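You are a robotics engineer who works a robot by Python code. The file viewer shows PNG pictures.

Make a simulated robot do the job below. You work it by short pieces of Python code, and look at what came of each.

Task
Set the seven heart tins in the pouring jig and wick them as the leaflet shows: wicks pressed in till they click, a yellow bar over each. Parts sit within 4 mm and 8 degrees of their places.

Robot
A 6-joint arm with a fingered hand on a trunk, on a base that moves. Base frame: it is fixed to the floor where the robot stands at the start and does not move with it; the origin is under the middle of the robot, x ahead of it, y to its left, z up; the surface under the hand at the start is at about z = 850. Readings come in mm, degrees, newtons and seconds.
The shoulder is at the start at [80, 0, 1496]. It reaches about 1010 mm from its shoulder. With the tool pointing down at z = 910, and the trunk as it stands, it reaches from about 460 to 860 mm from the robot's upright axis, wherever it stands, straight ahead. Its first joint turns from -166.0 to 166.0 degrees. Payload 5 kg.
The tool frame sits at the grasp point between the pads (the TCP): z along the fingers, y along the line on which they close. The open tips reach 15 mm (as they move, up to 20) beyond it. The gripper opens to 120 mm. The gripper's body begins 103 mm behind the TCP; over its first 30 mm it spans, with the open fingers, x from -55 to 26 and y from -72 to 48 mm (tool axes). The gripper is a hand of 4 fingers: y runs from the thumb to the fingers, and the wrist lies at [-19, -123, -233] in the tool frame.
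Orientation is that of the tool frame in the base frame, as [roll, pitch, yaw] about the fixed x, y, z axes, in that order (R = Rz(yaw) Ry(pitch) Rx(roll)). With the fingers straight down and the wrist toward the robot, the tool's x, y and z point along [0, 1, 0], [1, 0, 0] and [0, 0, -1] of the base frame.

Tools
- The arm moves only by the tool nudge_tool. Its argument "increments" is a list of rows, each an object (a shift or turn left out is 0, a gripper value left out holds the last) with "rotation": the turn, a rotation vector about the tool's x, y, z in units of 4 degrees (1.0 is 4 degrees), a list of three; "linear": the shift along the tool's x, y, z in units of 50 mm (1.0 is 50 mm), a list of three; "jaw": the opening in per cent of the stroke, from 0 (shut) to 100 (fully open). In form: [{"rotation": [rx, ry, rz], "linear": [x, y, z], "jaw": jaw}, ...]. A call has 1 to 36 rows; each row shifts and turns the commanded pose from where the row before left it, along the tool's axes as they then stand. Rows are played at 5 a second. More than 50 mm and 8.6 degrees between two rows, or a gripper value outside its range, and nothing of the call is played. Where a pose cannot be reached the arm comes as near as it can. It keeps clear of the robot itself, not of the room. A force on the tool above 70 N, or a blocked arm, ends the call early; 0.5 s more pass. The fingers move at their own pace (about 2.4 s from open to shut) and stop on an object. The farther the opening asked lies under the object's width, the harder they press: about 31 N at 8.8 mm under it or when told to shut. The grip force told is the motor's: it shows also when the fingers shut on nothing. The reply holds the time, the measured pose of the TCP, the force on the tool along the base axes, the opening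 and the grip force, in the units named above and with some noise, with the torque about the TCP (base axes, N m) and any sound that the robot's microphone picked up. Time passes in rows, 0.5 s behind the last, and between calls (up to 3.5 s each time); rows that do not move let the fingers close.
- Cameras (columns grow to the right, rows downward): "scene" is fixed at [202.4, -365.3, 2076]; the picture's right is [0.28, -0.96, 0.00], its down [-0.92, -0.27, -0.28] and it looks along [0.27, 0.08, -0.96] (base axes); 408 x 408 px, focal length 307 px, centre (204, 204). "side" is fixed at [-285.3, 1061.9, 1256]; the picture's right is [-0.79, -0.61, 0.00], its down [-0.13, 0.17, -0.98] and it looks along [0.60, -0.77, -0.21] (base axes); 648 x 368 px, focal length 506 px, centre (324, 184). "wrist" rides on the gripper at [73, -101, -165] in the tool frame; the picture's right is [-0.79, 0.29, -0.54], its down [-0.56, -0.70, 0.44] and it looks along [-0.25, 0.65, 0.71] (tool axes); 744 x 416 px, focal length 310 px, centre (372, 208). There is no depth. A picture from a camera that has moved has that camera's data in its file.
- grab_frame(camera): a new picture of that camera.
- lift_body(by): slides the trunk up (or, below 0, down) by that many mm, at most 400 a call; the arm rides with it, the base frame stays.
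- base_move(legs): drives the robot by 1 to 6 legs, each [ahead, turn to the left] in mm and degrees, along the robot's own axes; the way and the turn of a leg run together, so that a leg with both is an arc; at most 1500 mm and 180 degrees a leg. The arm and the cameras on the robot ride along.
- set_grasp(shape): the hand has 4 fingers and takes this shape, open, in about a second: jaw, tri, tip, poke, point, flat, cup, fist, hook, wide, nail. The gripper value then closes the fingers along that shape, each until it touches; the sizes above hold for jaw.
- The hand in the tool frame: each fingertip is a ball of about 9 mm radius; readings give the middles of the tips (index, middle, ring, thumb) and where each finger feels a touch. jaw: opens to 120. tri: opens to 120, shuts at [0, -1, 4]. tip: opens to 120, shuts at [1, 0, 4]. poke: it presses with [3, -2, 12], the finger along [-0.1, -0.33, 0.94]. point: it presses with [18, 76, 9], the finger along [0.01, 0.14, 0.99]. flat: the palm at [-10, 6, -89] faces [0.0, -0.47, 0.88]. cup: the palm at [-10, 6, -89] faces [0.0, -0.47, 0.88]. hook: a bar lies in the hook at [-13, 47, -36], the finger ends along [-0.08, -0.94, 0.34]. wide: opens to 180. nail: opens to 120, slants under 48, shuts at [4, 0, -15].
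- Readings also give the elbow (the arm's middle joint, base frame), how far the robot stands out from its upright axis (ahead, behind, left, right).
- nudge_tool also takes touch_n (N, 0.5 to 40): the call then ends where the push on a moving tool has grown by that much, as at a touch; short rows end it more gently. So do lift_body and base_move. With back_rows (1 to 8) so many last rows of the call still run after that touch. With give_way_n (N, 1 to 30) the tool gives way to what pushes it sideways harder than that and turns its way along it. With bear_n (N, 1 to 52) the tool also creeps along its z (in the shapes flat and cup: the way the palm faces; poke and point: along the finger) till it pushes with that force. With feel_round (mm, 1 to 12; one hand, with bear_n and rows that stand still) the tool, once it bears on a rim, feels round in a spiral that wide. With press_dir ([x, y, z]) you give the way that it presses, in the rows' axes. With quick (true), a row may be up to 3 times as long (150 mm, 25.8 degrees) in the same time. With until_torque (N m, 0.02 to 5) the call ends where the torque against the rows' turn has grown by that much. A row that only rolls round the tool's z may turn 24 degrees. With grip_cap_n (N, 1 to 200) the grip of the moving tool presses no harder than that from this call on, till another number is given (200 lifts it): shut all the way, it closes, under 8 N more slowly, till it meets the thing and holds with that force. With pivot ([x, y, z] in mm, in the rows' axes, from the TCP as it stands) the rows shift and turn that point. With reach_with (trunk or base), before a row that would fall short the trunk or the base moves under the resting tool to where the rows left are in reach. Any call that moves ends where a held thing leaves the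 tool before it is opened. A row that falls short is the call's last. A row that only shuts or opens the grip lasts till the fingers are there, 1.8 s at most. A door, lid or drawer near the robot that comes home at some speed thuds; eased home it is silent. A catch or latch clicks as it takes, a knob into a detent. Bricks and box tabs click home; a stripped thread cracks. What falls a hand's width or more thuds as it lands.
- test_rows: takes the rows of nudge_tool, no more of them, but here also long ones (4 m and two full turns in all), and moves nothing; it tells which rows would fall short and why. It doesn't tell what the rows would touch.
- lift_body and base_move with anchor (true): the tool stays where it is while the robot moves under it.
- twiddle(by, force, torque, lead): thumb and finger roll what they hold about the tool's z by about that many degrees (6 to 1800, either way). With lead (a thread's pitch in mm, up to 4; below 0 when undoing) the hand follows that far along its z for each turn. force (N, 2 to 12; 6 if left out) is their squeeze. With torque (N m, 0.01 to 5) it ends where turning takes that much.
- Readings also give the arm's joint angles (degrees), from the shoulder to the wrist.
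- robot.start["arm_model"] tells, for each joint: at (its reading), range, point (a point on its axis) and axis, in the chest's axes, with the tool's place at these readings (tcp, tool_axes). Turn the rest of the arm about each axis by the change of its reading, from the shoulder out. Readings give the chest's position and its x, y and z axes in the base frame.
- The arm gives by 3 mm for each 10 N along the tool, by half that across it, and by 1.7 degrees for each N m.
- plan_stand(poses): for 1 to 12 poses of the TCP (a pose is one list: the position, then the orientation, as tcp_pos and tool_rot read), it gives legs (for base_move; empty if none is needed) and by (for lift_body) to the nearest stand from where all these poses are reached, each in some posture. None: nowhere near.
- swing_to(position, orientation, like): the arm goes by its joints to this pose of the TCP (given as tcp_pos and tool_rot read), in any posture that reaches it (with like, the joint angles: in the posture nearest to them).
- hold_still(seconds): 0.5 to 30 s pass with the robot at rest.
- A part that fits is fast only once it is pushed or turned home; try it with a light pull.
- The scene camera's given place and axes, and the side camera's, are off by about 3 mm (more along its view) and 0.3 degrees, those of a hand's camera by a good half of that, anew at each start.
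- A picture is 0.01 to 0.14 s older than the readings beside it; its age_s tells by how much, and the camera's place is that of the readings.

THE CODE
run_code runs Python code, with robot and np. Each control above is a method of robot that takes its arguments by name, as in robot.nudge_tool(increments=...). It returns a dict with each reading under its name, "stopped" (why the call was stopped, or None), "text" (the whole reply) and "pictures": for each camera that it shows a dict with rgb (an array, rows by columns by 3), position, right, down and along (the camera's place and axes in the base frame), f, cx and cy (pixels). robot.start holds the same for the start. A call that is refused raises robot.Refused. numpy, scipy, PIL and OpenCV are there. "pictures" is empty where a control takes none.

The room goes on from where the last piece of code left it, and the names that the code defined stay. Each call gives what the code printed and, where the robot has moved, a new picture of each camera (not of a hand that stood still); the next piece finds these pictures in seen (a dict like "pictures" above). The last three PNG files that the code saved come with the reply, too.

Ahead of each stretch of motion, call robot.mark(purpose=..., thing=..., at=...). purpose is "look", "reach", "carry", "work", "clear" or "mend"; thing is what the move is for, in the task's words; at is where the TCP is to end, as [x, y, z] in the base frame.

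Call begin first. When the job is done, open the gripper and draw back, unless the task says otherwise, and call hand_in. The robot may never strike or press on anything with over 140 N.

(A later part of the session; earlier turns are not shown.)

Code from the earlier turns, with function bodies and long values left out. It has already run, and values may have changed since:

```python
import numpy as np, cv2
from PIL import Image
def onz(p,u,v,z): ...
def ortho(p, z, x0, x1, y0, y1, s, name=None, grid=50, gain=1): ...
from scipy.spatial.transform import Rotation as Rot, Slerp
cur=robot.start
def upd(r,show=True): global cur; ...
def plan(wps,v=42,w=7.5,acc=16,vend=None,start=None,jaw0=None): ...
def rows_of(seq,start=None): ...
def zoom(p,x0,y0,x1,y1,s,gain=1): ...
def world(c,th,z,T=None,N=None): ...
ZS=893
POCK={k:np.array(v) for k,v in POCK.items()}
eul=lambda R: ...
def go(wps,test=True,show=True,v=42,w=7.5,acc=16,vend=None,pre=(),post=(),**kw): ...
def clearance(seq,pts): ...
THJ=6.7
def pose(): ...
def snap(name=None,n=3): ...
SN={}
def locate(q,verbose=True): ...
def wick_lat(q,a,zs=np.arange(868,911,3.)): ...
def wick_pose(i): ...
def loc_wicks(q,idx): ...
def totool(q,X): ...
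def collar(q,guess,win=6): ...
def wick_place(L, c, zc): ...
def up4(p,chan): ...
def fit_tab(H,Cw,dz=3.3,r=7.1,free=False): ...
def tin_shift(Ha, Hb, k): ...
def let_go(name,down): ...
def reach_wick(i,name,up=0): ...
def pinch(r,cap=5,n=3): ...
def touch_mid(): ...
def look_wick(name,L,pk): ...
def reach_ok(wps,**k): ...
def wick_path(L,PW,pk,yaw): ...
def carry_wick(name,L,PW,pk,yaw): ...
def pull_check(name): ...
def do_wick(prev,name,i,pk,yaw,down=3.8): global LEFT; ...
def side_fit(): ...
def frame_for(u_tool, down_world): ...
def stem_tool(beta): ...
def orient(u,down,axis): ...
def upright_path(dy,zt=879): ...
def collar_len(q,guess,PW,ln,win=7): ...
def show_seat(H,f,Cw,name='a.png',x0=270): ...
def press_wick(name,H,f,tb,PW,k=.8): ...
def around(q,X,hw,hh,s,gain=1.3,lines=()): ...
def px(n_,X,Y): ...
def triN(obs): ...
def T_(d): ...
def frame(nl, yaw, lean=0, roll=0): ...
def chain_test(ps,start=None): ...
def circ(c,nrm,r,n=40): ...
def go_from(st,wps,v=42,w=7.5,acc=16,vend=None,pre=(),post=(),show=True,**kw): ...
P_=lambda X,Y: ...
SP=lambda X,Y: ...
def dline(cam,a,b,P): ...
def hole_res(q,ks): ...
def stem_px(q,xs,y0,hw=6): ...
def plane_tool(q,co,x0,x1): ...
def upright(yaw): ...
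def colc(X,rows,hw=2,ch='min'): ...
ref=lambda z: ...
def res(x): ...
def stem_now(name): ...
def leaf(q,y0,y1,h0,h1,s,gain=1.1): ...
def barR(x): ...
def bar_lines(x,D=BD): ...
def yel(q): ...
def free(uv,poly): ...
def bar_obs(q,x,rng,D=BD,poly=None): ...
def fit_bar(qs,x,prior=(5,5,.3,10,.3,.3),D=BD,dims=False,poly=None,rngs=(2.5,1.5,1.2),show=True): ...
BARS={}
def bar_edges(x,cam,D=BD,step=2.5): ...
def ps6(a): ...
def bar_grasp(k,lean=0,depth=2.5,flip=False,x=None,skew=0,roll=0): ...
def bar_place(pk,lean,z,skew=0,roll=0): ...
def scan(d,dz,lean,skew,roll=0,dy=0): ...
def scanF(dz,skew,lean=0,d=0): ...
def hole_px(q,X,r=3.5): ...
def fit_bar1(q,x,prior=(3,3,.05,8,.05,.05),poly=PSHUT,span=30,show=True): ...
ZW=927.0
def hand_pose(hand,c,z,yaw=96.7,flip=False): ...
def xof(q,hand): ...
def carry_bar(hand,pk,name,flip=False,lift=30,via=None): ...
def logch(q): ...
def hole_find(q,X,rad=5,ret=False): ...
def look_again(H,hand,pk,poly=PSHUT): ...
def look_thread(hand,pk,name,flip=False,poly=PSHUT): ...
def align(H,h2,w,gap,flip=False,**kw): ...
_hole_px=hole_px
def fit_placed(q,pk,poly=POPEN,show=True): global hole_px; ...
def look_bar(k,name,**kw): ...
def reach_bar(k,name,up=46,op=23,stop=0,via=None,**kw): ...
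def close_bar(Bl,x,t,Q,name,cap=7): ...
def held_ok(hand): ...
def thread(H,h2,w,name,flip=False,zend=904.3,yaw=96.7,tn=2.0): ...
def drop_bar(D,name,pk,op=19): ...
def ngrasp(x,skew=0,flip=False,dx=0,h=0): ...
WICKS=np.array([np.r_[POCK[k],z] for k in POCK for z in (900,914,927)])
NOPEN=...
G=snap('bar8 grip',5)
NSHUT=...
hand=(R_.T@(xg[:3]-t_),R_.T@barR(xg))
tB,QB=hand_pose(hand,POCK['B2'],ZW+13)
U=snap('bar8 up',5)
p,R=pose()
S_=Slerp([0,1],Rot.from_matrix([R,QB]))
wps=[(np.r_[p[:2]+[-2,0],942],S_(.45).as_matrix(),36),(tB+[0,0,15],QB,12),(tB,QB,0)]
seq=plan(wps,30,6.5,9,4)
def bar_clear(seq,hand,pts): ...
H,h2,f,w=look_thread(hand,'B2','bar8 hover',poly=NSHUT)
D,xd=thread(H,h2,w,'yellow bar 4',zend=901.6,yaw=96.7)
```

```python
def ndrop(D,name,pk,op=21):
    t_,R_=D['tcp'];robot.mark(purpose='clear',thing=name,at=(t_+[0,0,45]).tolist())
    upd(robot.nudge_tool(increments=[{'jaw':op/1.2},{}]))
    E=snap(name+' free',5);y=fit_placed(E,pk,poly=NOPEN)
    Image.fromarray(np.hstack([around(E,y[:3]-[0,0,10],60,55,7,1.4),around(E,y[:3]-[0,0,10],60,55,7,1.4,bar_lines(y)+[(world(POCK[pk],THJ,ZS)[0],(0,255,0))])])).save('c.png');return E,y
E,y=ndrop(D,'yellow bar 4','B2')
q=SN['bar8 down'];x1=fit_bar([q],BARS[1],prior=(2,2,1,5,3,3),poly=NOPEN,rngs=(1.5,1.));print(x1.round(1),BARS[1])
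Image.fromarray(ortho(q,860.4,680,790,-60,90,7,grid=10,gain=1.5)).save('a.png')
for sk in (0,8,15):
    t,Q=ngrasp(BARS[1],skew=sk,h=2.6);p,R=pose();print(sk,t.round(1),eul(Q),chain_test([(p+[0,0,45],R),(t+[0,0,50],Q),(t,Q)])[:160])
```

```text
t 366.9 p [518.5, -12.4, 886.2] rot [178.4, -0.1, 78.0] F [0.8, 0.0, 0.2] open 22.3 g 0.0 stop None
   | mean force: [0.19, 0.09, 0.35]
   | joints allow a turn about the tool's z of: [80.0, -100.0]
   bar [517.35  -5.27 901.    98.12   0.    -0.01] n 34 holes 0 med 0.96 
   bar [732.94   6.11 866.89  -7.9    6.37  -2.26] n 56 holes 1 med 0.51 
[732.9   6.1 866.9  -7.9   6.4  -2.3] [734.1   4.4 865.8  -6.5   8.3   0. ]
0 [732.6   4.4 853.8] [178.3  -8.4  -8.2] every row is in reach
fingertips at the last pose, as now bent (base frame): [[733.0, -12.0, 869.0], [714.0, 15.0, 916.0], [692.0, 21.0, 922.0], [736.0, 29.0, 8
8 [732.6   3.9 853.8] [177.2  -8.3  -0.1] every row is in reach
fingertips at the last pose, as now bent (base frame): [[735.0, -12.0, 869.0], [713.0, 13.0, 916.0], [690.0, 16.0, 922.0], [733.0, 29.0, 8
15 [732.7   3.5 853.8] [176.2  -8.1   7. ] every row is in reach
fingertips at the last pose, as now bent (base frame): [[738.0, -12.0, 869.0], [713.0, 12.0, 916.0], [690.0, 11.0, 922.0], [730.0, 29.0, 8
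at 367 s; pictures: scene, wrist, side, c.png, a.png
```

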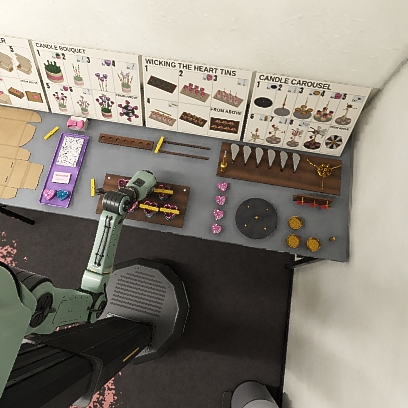

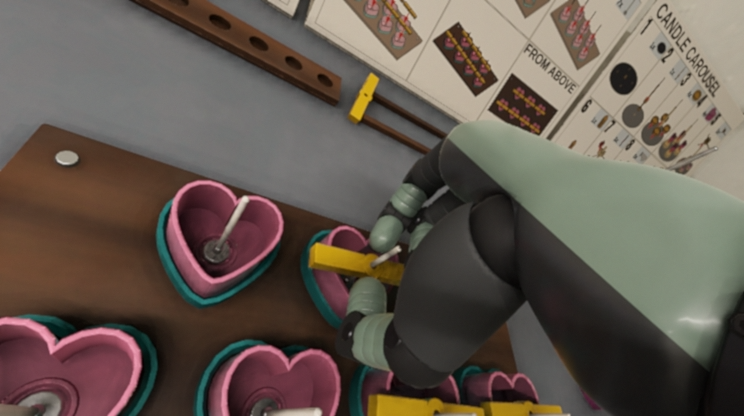

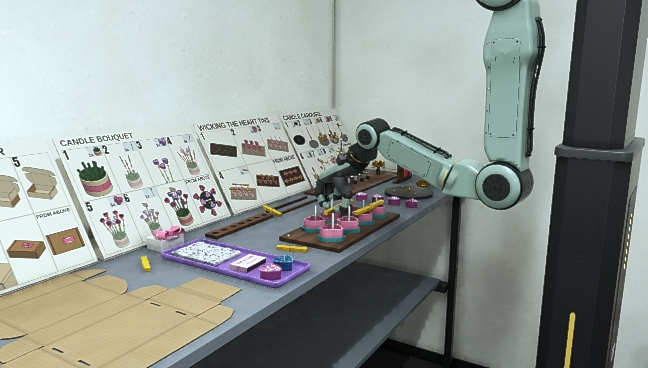

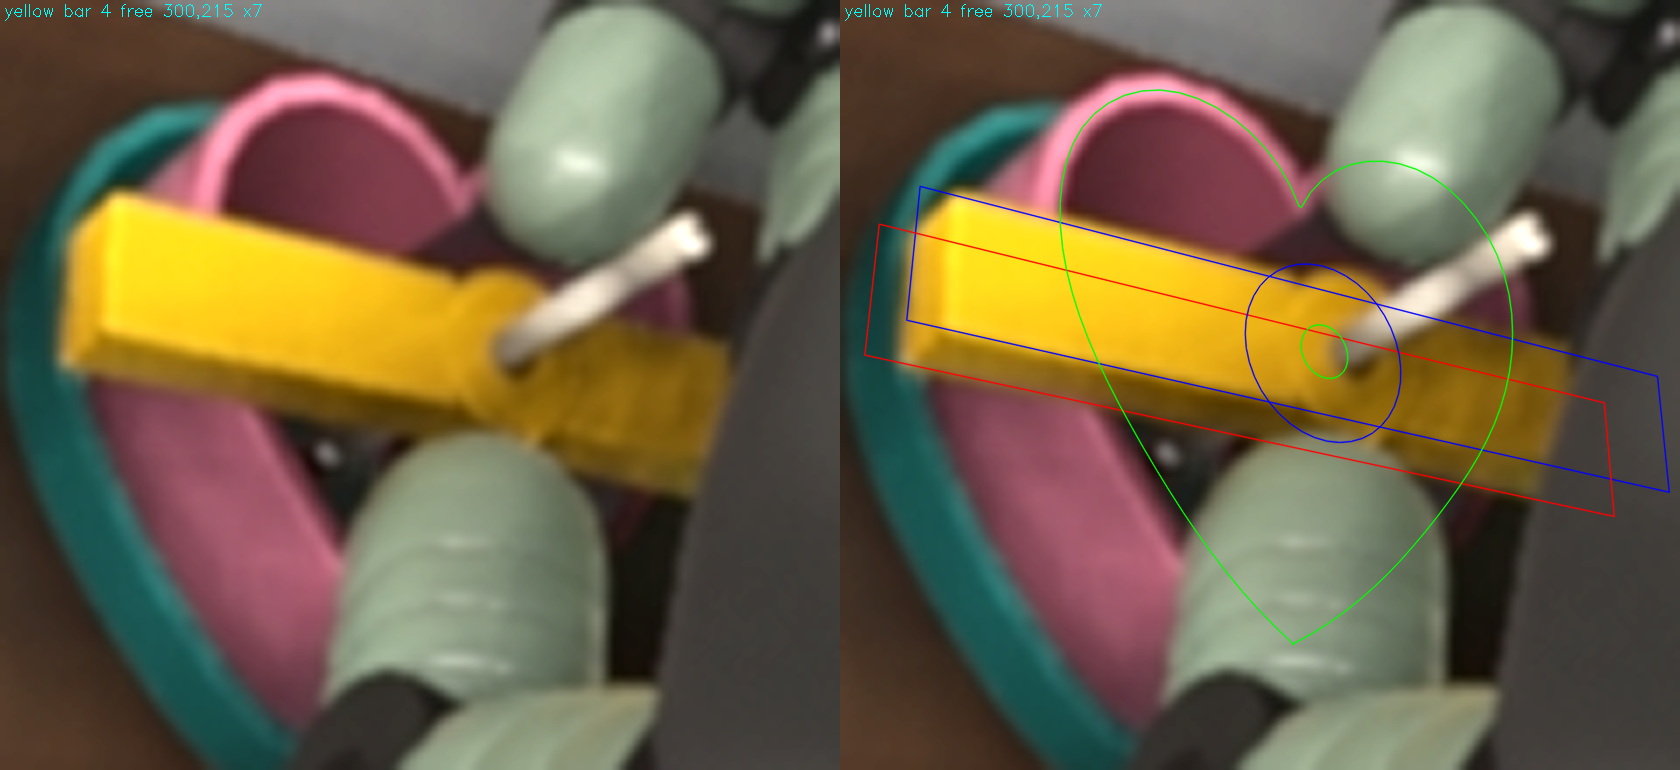

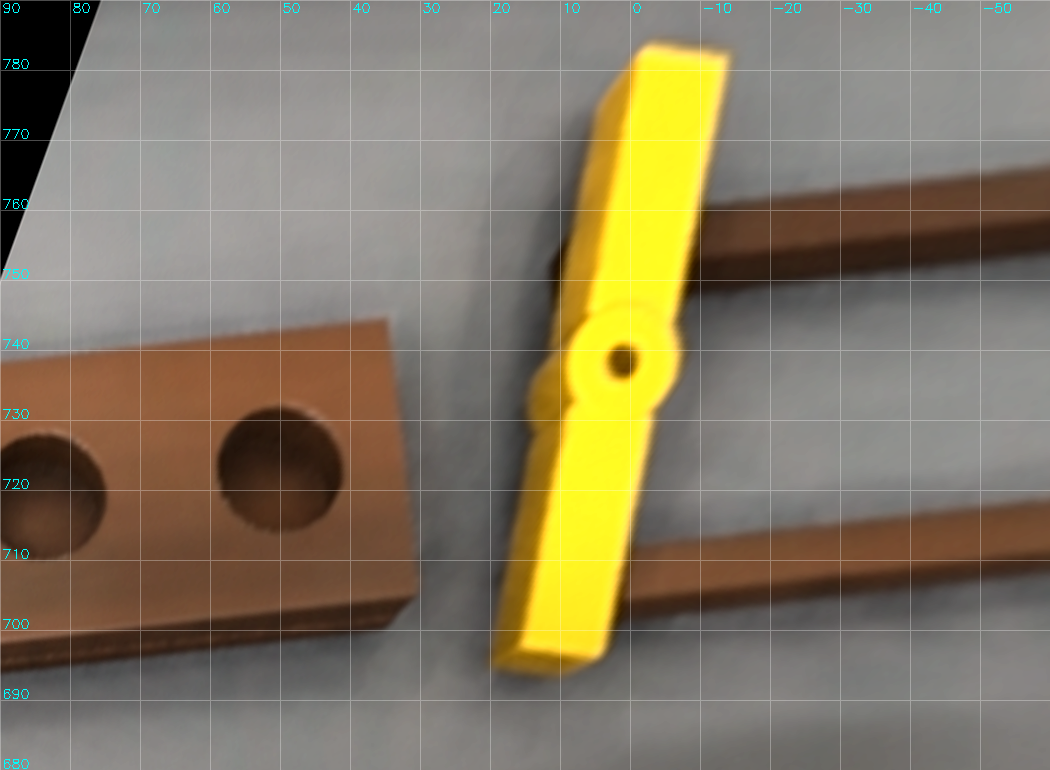

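```python
def nreach(x,name,skew,flip=False,h=0,dx=0,stop=18,op=24,via=None,v=42,frac=.9):
    t,Q=ngrasp(x,skew=skew,flip=flip,h=h,dx=dx);p,R=pose();S_=Slerp([0,1],Rot.from_matrix([R,Q]));up=-Q[:,2]
    robot.mark(purpose='reach',thing=name,at=t.tolist())
    wps=[(p+[0,0,30],R,0),(np.r_[p[:2],942],R,9,op)]+(via(S_) if via else [])+[(t+up*55,S_(frac).as_matrix(),24,op),(t+up*stop,Q,0,op)]
    seq=plan(wps,v,7.5,10,6);print(len(seq),[s[0].round(0).tolist() for s in seq])
    return wps,t,Q
def nlook(x,name,skew,flip=False,h=0,dx=0,prior=(3,3,.05,5,.05,.05)):
    B=snap(name,5);x=fit_bar1(B,x,prior=prior,poly=NOPEN,span=4.5);t,Q=ngrasp(x,skew=skew,flip=flip,h=h,dx=dx);t_,R_=B['tcp']
    print('   to go (tool)',(R_.T@(t-t_)).round(1),'turn',np.degrees(Rot.from_matrix(R_.T@Q).as_rotvec()).round(1))
    Image.fromarray(np.hstack([around(B,x[:3],70,55,6,1.5),around(B,x[:3],70,55,6,1.5,bar_lines(x))])).save('a.png');return B,x,t,Q
wps,t,Q=nreach(BARS[1],'yellow bar 5',8,h=2.6,via=lambda S_:[(np.array([620,-4,940.]),S_(.45).as_matrix(),40,24)])
go(wps,v=42,acc=10,vend=6)
B,x,t,Q=nlook(BARS[1],'bar1 pre',8,h=2.6)
```

```text
17 [[519.0, -12.0, 893.0], [519.0, -12.0, 909.0], [519.0, -12.0, 935.0], [536.0, -11.0, 942.0], [558.0, -9.0, 941.0], [579.0, -7.0, 941.0], [600.0, -6.0, 940.0], [622.0, -4.0, 938.0], [644.0, -2.0, 933.0], [666.0, 1.0, 926.0], [687.0, 3.0, 919.0], [705.0, 5.0, 914.0], [719.0, 6.0, 908.0], [726.0, 6.0, 896.0], [728.0, 5.0, 884.0], [730.0, 5.0, 875.0], [730.0, 5.0, 872.0]]
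t 370.7 p [731.7, 7.8, 870.6] rot [177.0, -8.2, 0.2] F [0.4, -0.2, -0.3] open 25.2 g 0.0 stop None
   | joints allow a turn about the tool's z of: [20.0, -190.0]
   rows 17 err [ 0.7  2.3 -1.6]
   bar [734.34   4.19 865.81  -6.93   8.3   -0.01] n 38 holes 1 med 0.72 
   to go (tool) [-0.2  2.5 16.5] turn [0.  0.1 0.6]
at 371 s; pictures: scene, wrist, side, a.png
```

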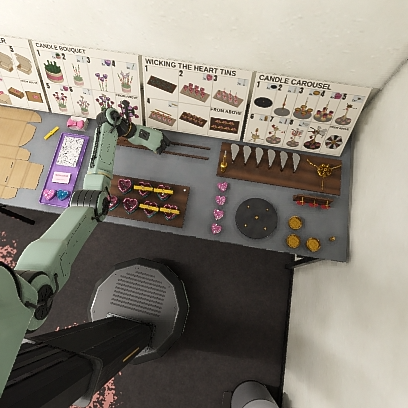

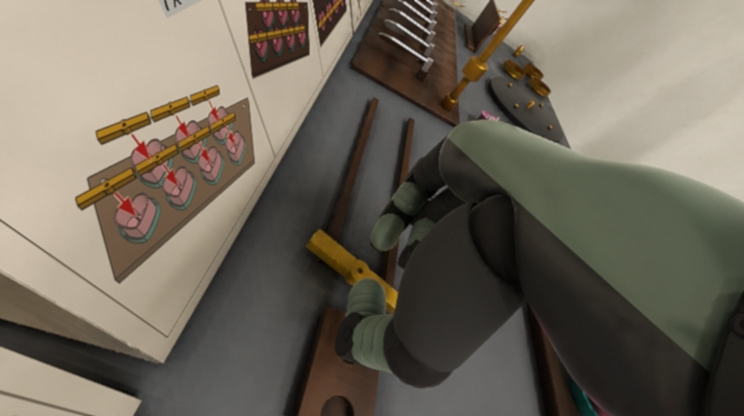

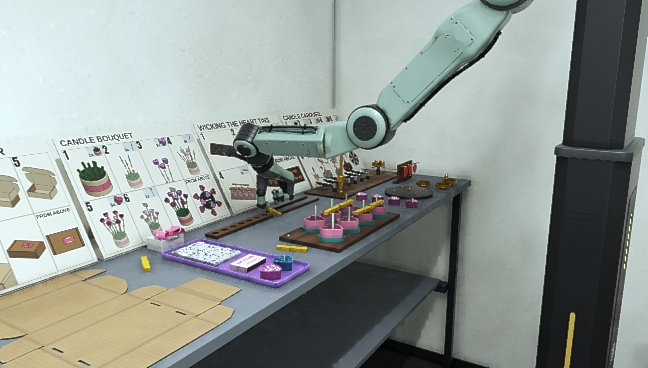

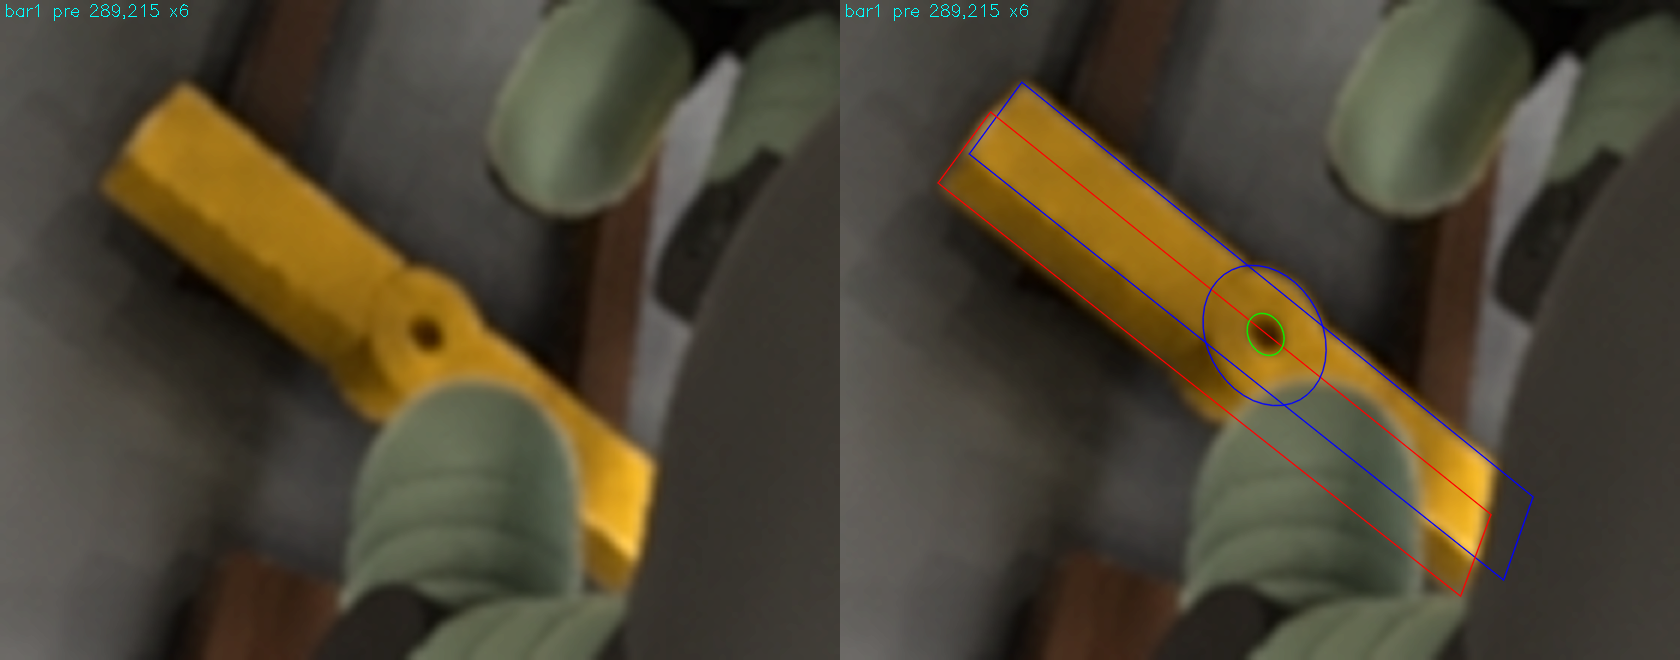

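```python
def ndown(B,t,Q,name,x,extra=2.2,by=.7):
    t_,R_=B['tcp'];t=t+Q@[0,by,0];up=-Q[:,2];d=t_-t;h0=d@up;lat=d-h0*up
    hs=[h for h in (h0-3,h0-7,h0-11,h0-15,h0-19) if h>3.9]+[3.2,1.4,0,-1.2,-extra];ss=[.5,.1]+[0]*9
    upd(robot.nudge_tool(increments=rows_of([(t+up*h+lat*s,Q,None) for h,s in zip(hs,ss)],start=B['tcp']),touch_n=2));print(cur['fingertips'][0],cur['fingertips'][3])
    B2=snap(name,5);x2=fit_bar1(B2,x,prior=(3,3,.05,5,.05,.05),poly=NOPEN,span=3);t_,R_=B2['tcp'];hb=R_.T@(x2[:3]-t_);print('   hub in tool',hb.round(2),'tcp',t_.round(1))
    Image.fromarray(np.hstack([around(B2,x2[:3],70,55,6,1.6),around(B2,x2[:3],70,55,6,1.6,bar_lines(x2))])).save('a.png');return B2,x2,hb
B2,x2,hb=ndown(B,t,Q,'bar1 down',x,extra=2.0)
```

```text
t 372.6 p [733.1, 2.2, 853.2] rot [177.6, -7.9, -0.3] F [0.3, -0.6, -1.2] open 25.2 g 0.0 stop None
   | touch: [-, -, -, [0.3, -27.7, -8.1]]
   | joints allow a turn about the tool's z of: [20.0, -190.0]
[3.8, 21.0, -14.4] [2.1, -21.9, -16.1]
   bar [734.17   3.26 865.83  -6.9    8.29  -0.02] n 34 holes 1 med 0.98 
   hub in tool [  3.47  -0.14 -12.  ] tcp [732.4   2.6 853.5]
at 373 s; pictures: scene, wrist, side, a.png
```

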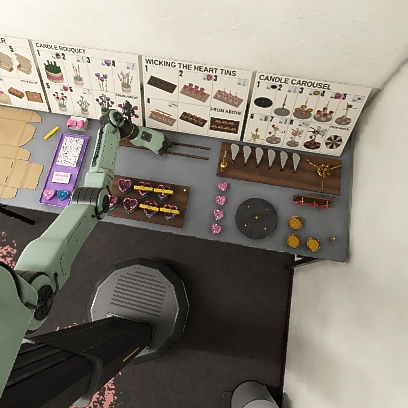

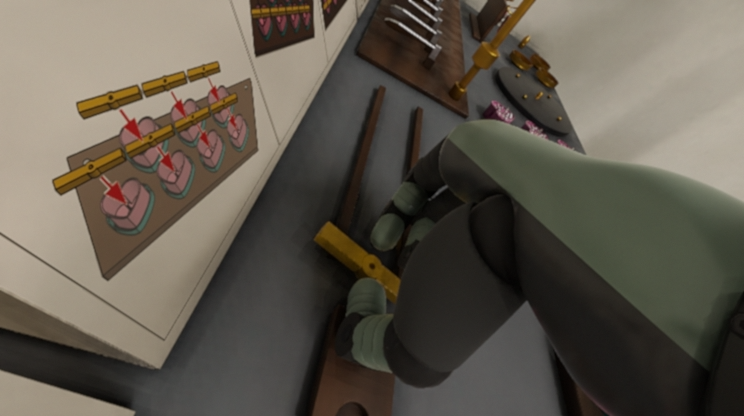

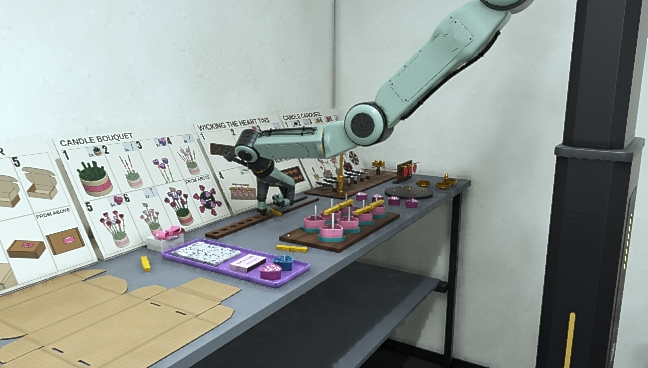

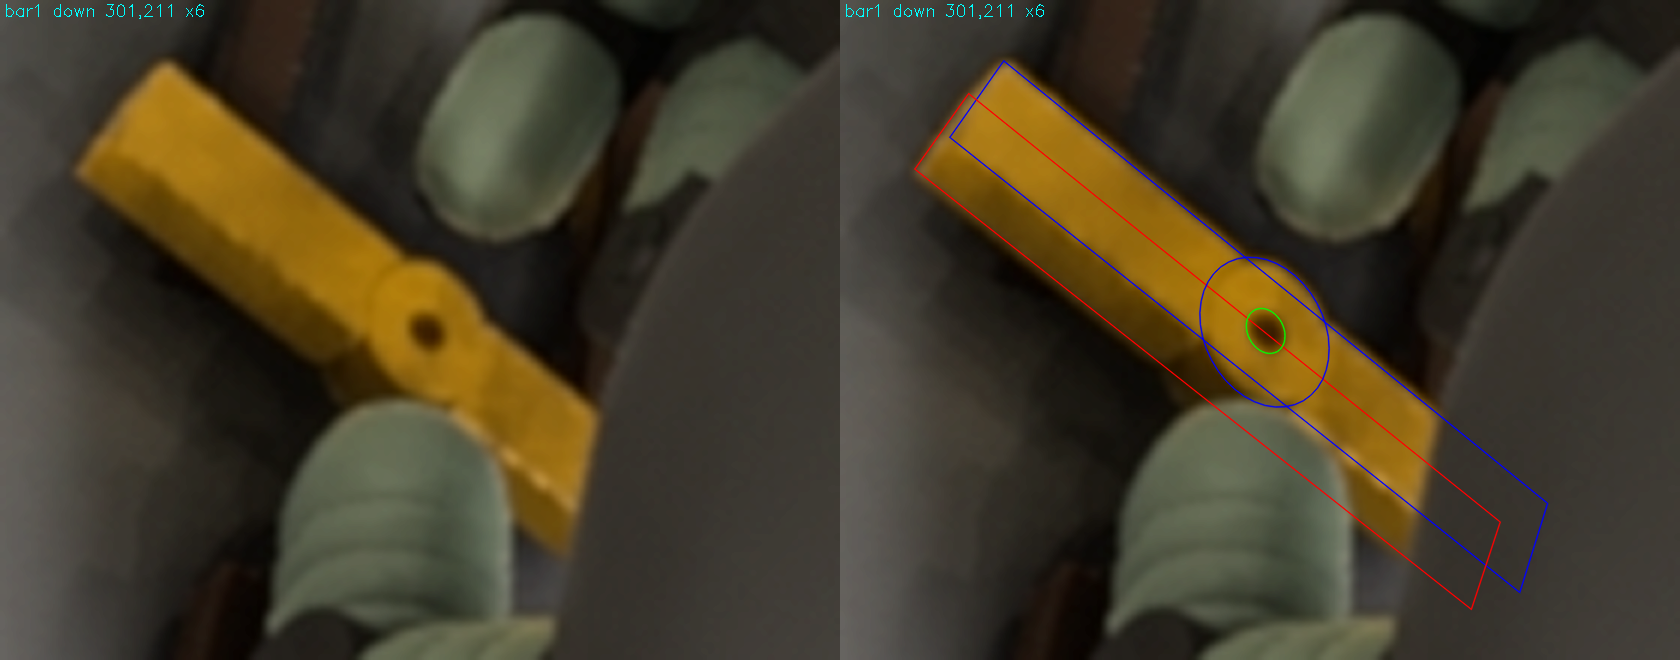

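```python
def nshut(x2,name,**kw):
    upd(robot.nudge_tool(increments=[{'jaw':0},{},{}],grip_cap_n=6,**kw));print(cur['fingertips'][0],cur['fingertips'][3])
    G=snap(name,5);xg=fit_bar1(G,x2,prior=(3,3,.05,8,.05,.05),poly=NSHUT,span=9);t_,R_=G['tcp'];hand=(R_.T@(xg[:3]-t_),R_.T@barR(xg));print('   hole in tool',hand[0].round(2),eul(hand[1]))
    Image.fromarray(np.hstack([around(G,xg[:3],70,55,6,1.6),around(G,xg[:3],70,55,6,1.6,bar_lines(xg))])).save('a.png');return G,hand
G,hand=nshut(x2,'bar1 grip')
print(fit_bar([G],xof(G,hand),prior=(3,3,.5,8,10,15),poly=NSHUT,rngs=(1.2,.9)).round(2),fit_bar([B2],x2,prior=(3,3,.5,8,10,15),poly=NOPEN,rngs=(1.2,.9)).round(2))
```

```text
t 374.3 p [733.6, 1.9, 854.4] rot [177.6, -8.0, -0.3] F [-1.0, -0.5, 1.5] open 6.1 g 3.7 stop None
   | mean force: [-0.12, -0.16, 0.73]
   | touch: [[1.7, 4.8, -6.8], -, -, [1.8, -9.9, -8.7]]
   | joints allow a turn about the tool's z of: [20.0, -190.0]
[4.8, 10.8, -14.4] [3.5, -17.3, -15.9]
   bar [733.04   1.29 865.83   1.51   8.29  -0.02] n 10 holes 1 med 0.08 
   hole in tool [  1.73   1.76 -10.59] [-177.3    0.4   -1.8]
   bar [733.37   1.85 866.62  -3.56   0.97  -3.73] n 13 holes 1 med 0.73 
   bar [734.26   3.71 866.47  -9.91   4.1   -4.32] n 34 holes 1 med 0.52 
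[733.37   1.85 866.62  -3.56   0.97  -3.73] [734.26   3.71 866.47  -9.91   4.1   -4.32]
at 374 s; pictures: scene, wrist, side, a.png
```

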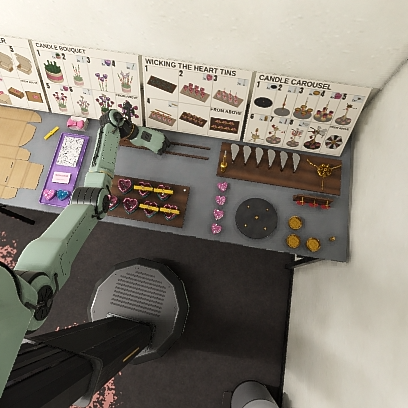

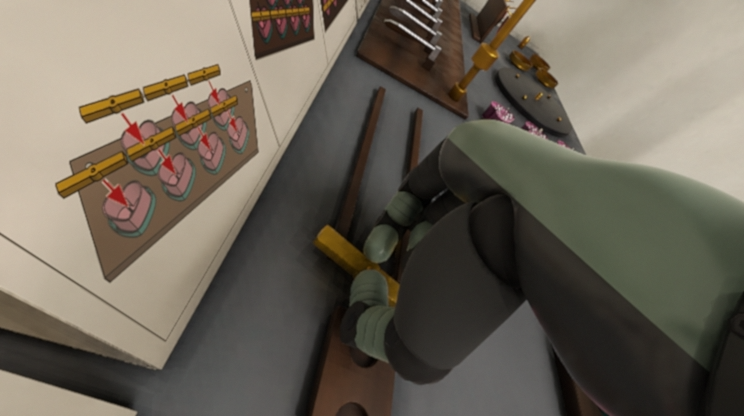

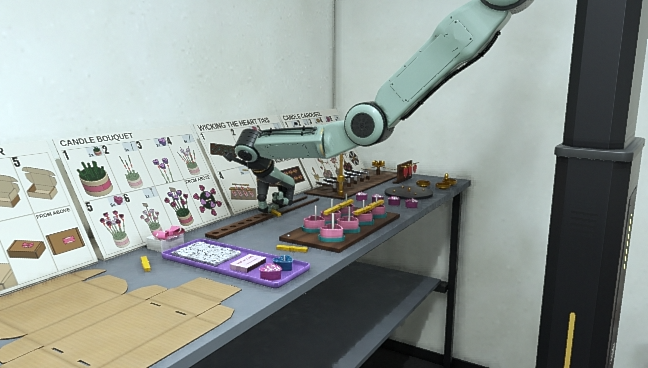

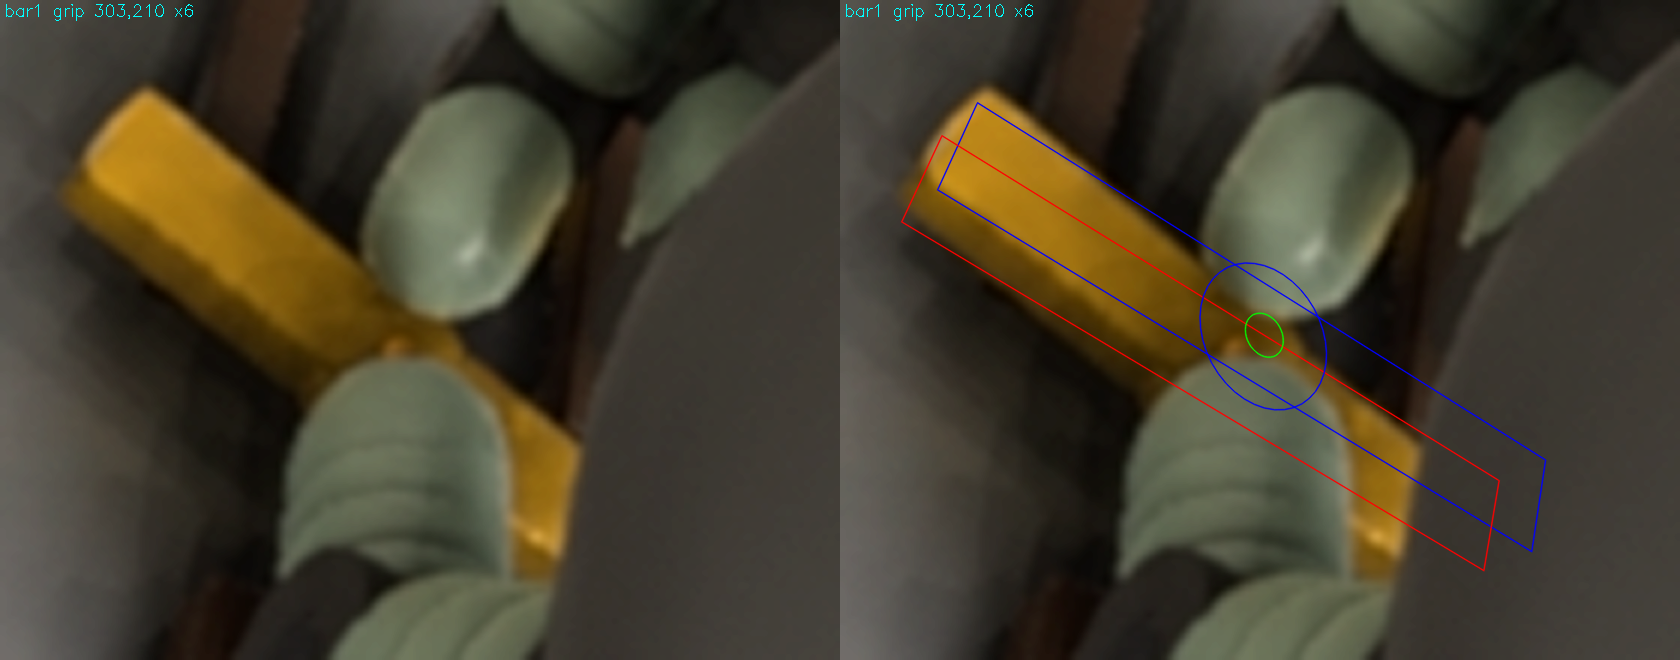

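```python
def fit_nohole(q,x,prior=(3,3,.05,8,.05,.05),poly=NSHUT,rngs=(1.5,1.,.9)):
    global hole_px
    hole_px=lambda *a:(None,0)
    try: return fit_bar([q],x,prior=prior,poly=poly,rngs=rngs)
    finally: hole_px=_hole_px
def intool(q,x): t_,R_=q['tcp'];return R_.T@(x[:3]-t_),R_.T@barR(x)
for nm,poly in (('bar1 pre',NOPEN),('bar1 down',NOPEN)):
    q=SN[nm];xh=x2.copy();hp,_=hole_find(q,xh[:3],ret=True);xh[:3]=onz(q,*hp,xh[2]);xe=fit_nohole(q,xh,poly=poly);print(nm,'hole',intool(q,xh)[0].round(2),'edges',intool(q,xe)[0].round(2),xe[3].round(1))
x0=x2+[0,2.0,0,0,0,0];xe=fit_nohole(G,x0);print('grip edges',intool(G,xe)[0].round(2),xe.round(1))
for nm,hh in (('bar8 grip',None),('bar8 up',None),('bar8 hover',None)):
    q=SN[nm];xh=xof(q,h2);hp,_=hole_find(q,xh[:3],ret=True);xh[:3]=onz(q,*hp,xh[2]);xe_=fit_nohole(q,xh);print(nm,'hole',intool(q,xh)[0].round(2),'edges',intool(q,xe_)[0].round(2),xe_[3].round(1))
Image.fromarray(np.vstack([np.hstack([zoom(B2,305,215,410,310,8,2.0),zoom(G,305,215,410,310,8,2.0)]),np.hstack([around(G,xe[:3],70,55,6,1.8),around(G,xe[:3],70,55,6,1.8,bar_lines(xe))])])).save('a.png')
```

```text
hole r 1.86 n 24 score 45.4
   bar [734.65   4.1  865.84  -6.7    8.29  -0.03] n 38 holes 0 med 0.62 
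bar1 pre hole [2.85 2.63 4.71] edges [3.25 2.75 4.77] -6.7
   hole r 1.91 n 24 score 48.6
   bar [734.41   3.07 865.84  -6.45   8.29  -0.03] n 34 holes 0 med 0.85 
bar1 down hole [  3.35  -0.17 -12.02] edges [  3.7    0.04 -11.97] -6.5
   bar [734.83   4.92 865.84  -7.75   8.29  -0.03] n 28 holes 0 med 0.5 
grip edges [  3.48  -1.89 -10.5 ] [734.8   4.9 865.8  -7.7   8.3  -0. ]
   hole r 2.24 n 24 score 29.4
   bar [603.35 -14.06 858.48  44.97  -0.04  -0.03] n 32 holes 0 med 0.52 
bar8 grip hole [  3.66  -0.9  -14.81] edges [  4.29  -1.17 -14.82] 45.0
   hole r 2.3 n 24 score 34.5
   bar [604.33 -14.54 889.36  43.29  -0.09   0.05] n 31 holes 0 med 0.42 
bar8 up hole [  3.39  -1.02 -14.81] edges [  3.75  -1.8  -14.83] 43.3
   hole r 2.1 n 24 score 43.0
   bar [521.    -6.02 941.68  95.69  -0.21  -0.06] n 33 holes 0 med 0.43 
bar8 hover hole [  3.47  -1.08 -14.81] edges [  3.96  -1.78 -14.83] 95.7
at 374 s; pictures: a.png
```

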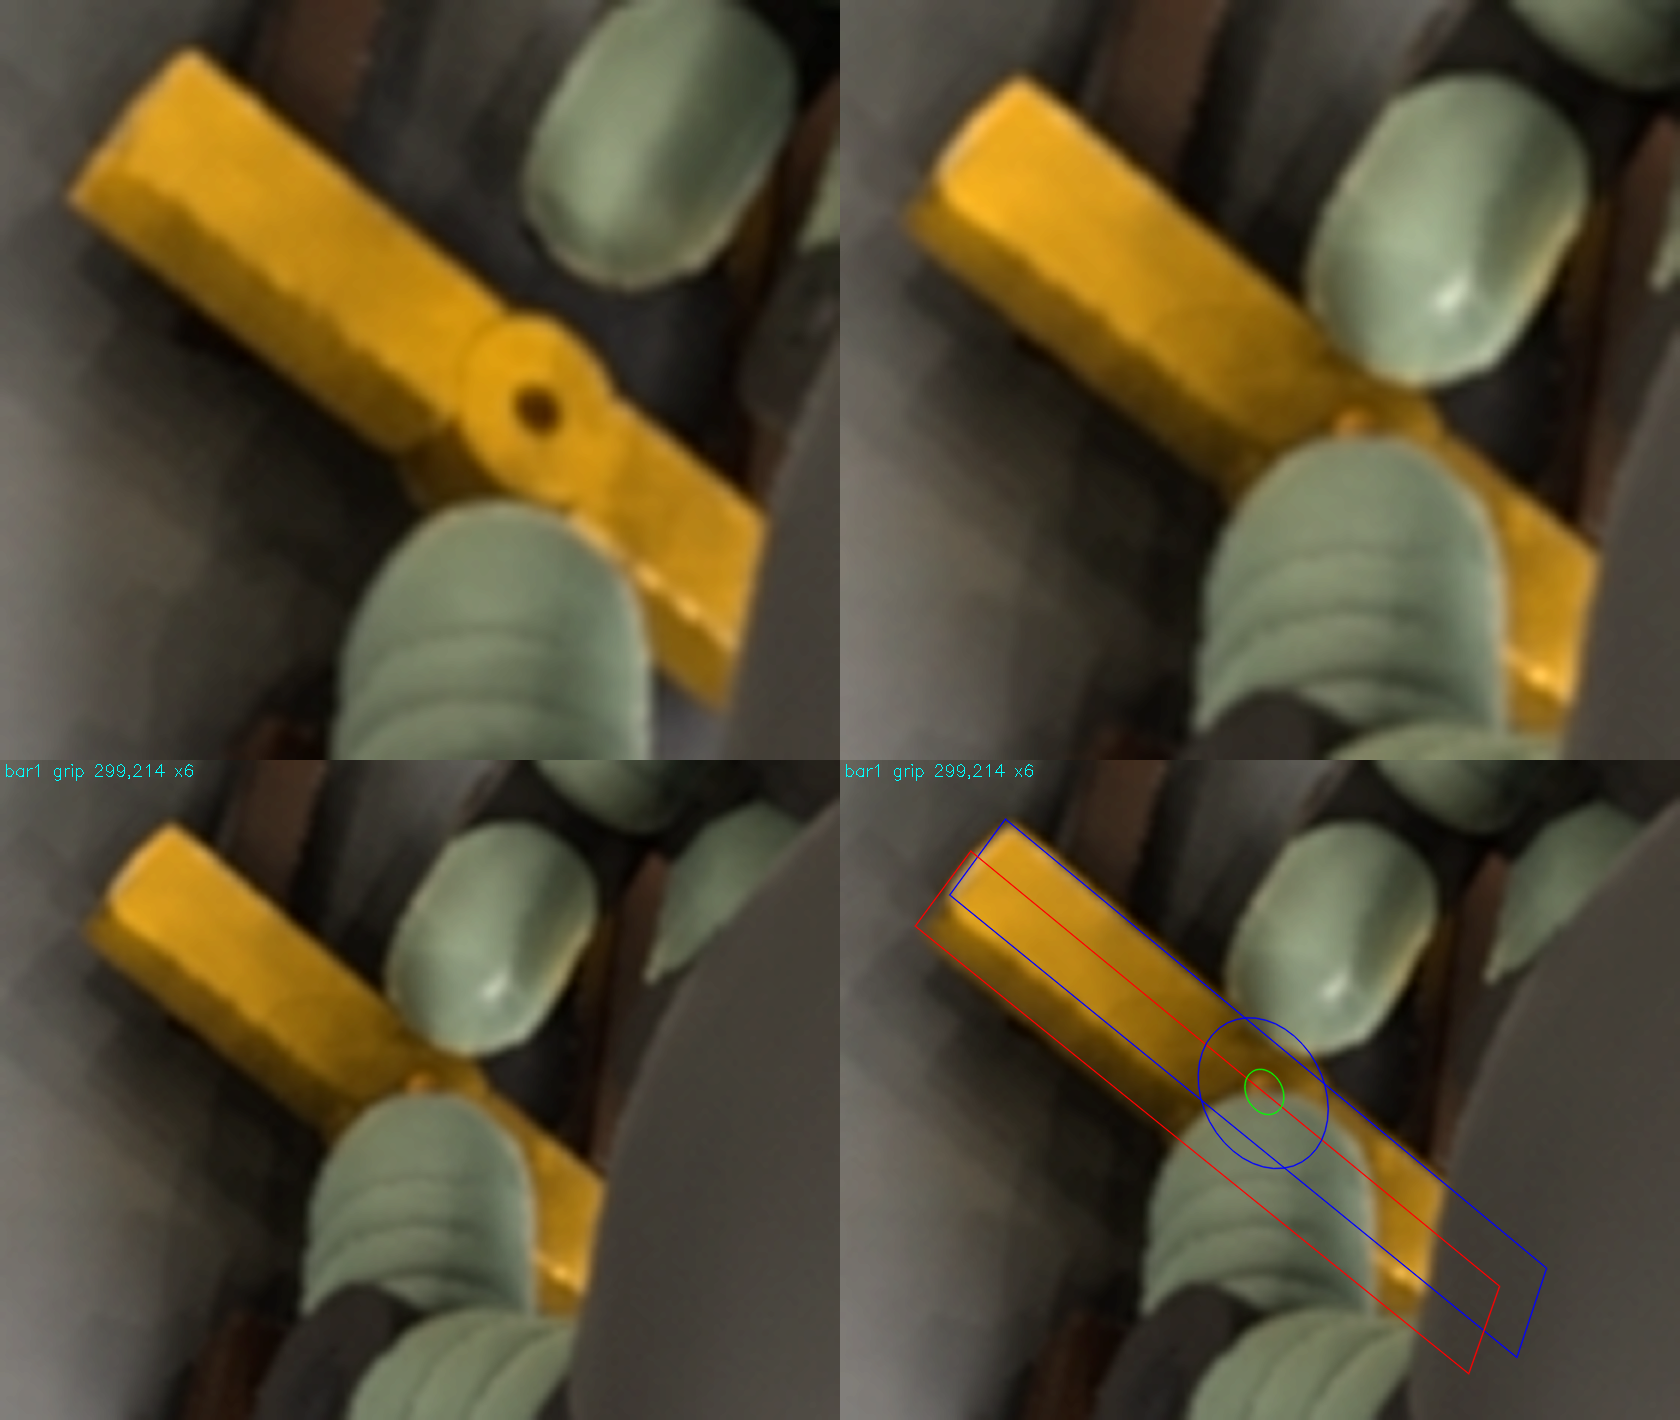

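```python
hand=intool(G,xe);hand=(np.array([3.2,-2.1,-10.0]),hand[1])
tB,QB=hand_pose(hand,POCK['B1'],ZW+13);print(tB.round(1),eul(QB))
robot.mark(purpose='carry',thing='yellow bar 5',at=(tB-[0,0,39]).tolist())
p,R=pose();seq=[(p+np.array([-h*.15,h*.1,h]),R,None) for h in (2.5,7,13,19,24)]
upd(robot.nudge_tool(increments=rows_of(seq)));print(cur['fingertips'])
U=snap('bar1 up',5);xu=fit_nohole(U,xof(U,hand));print(intool(U,xu)[0].round(2),eul(intool(U,xu)[1]))
Image.fromarray(np.vstack([np.hstack([zoom(G,305,215,410,310,8,1.8),zoom(U,305,215,410,310,8,1.8)]),np.hstack([around(U,xu[:3],70,55,6,1.6),around(U,xu[:3],70,55,6,1.6,bar_lines(xu))])])).save('a.png')
```

```text
[513.3  71.9 930.1] [178.6   0.2 104. ]
t 375.8 p [729.5, 4.0, 876.4] rot [177.6, -7.9, -0.3] F [0.5, 0.5, -0.5] open 6.1 g 5.6 stop None
   | touch: [[3.4, 5.5, -6.5], -, -, [1.4, -9.7, -7.6]]
   | joints allow a turn about the tool's z of: [20.0, -190.0]
[[4.8, 10.8, -14.4], [-11.0, -2.9, -67.6], [-33.4, -6.3, -75.6], [3.5, -17.3, -15.9]]
   bar [731.42   8.47 886.68  -7.85   8.24   0.06] n 26 holes 0 med 0.63 
[ 3.73 -2.42 -9.94] [-178.6    0.     7.4]
at 376 s; pictures: scene, wrist, side, a.png
```

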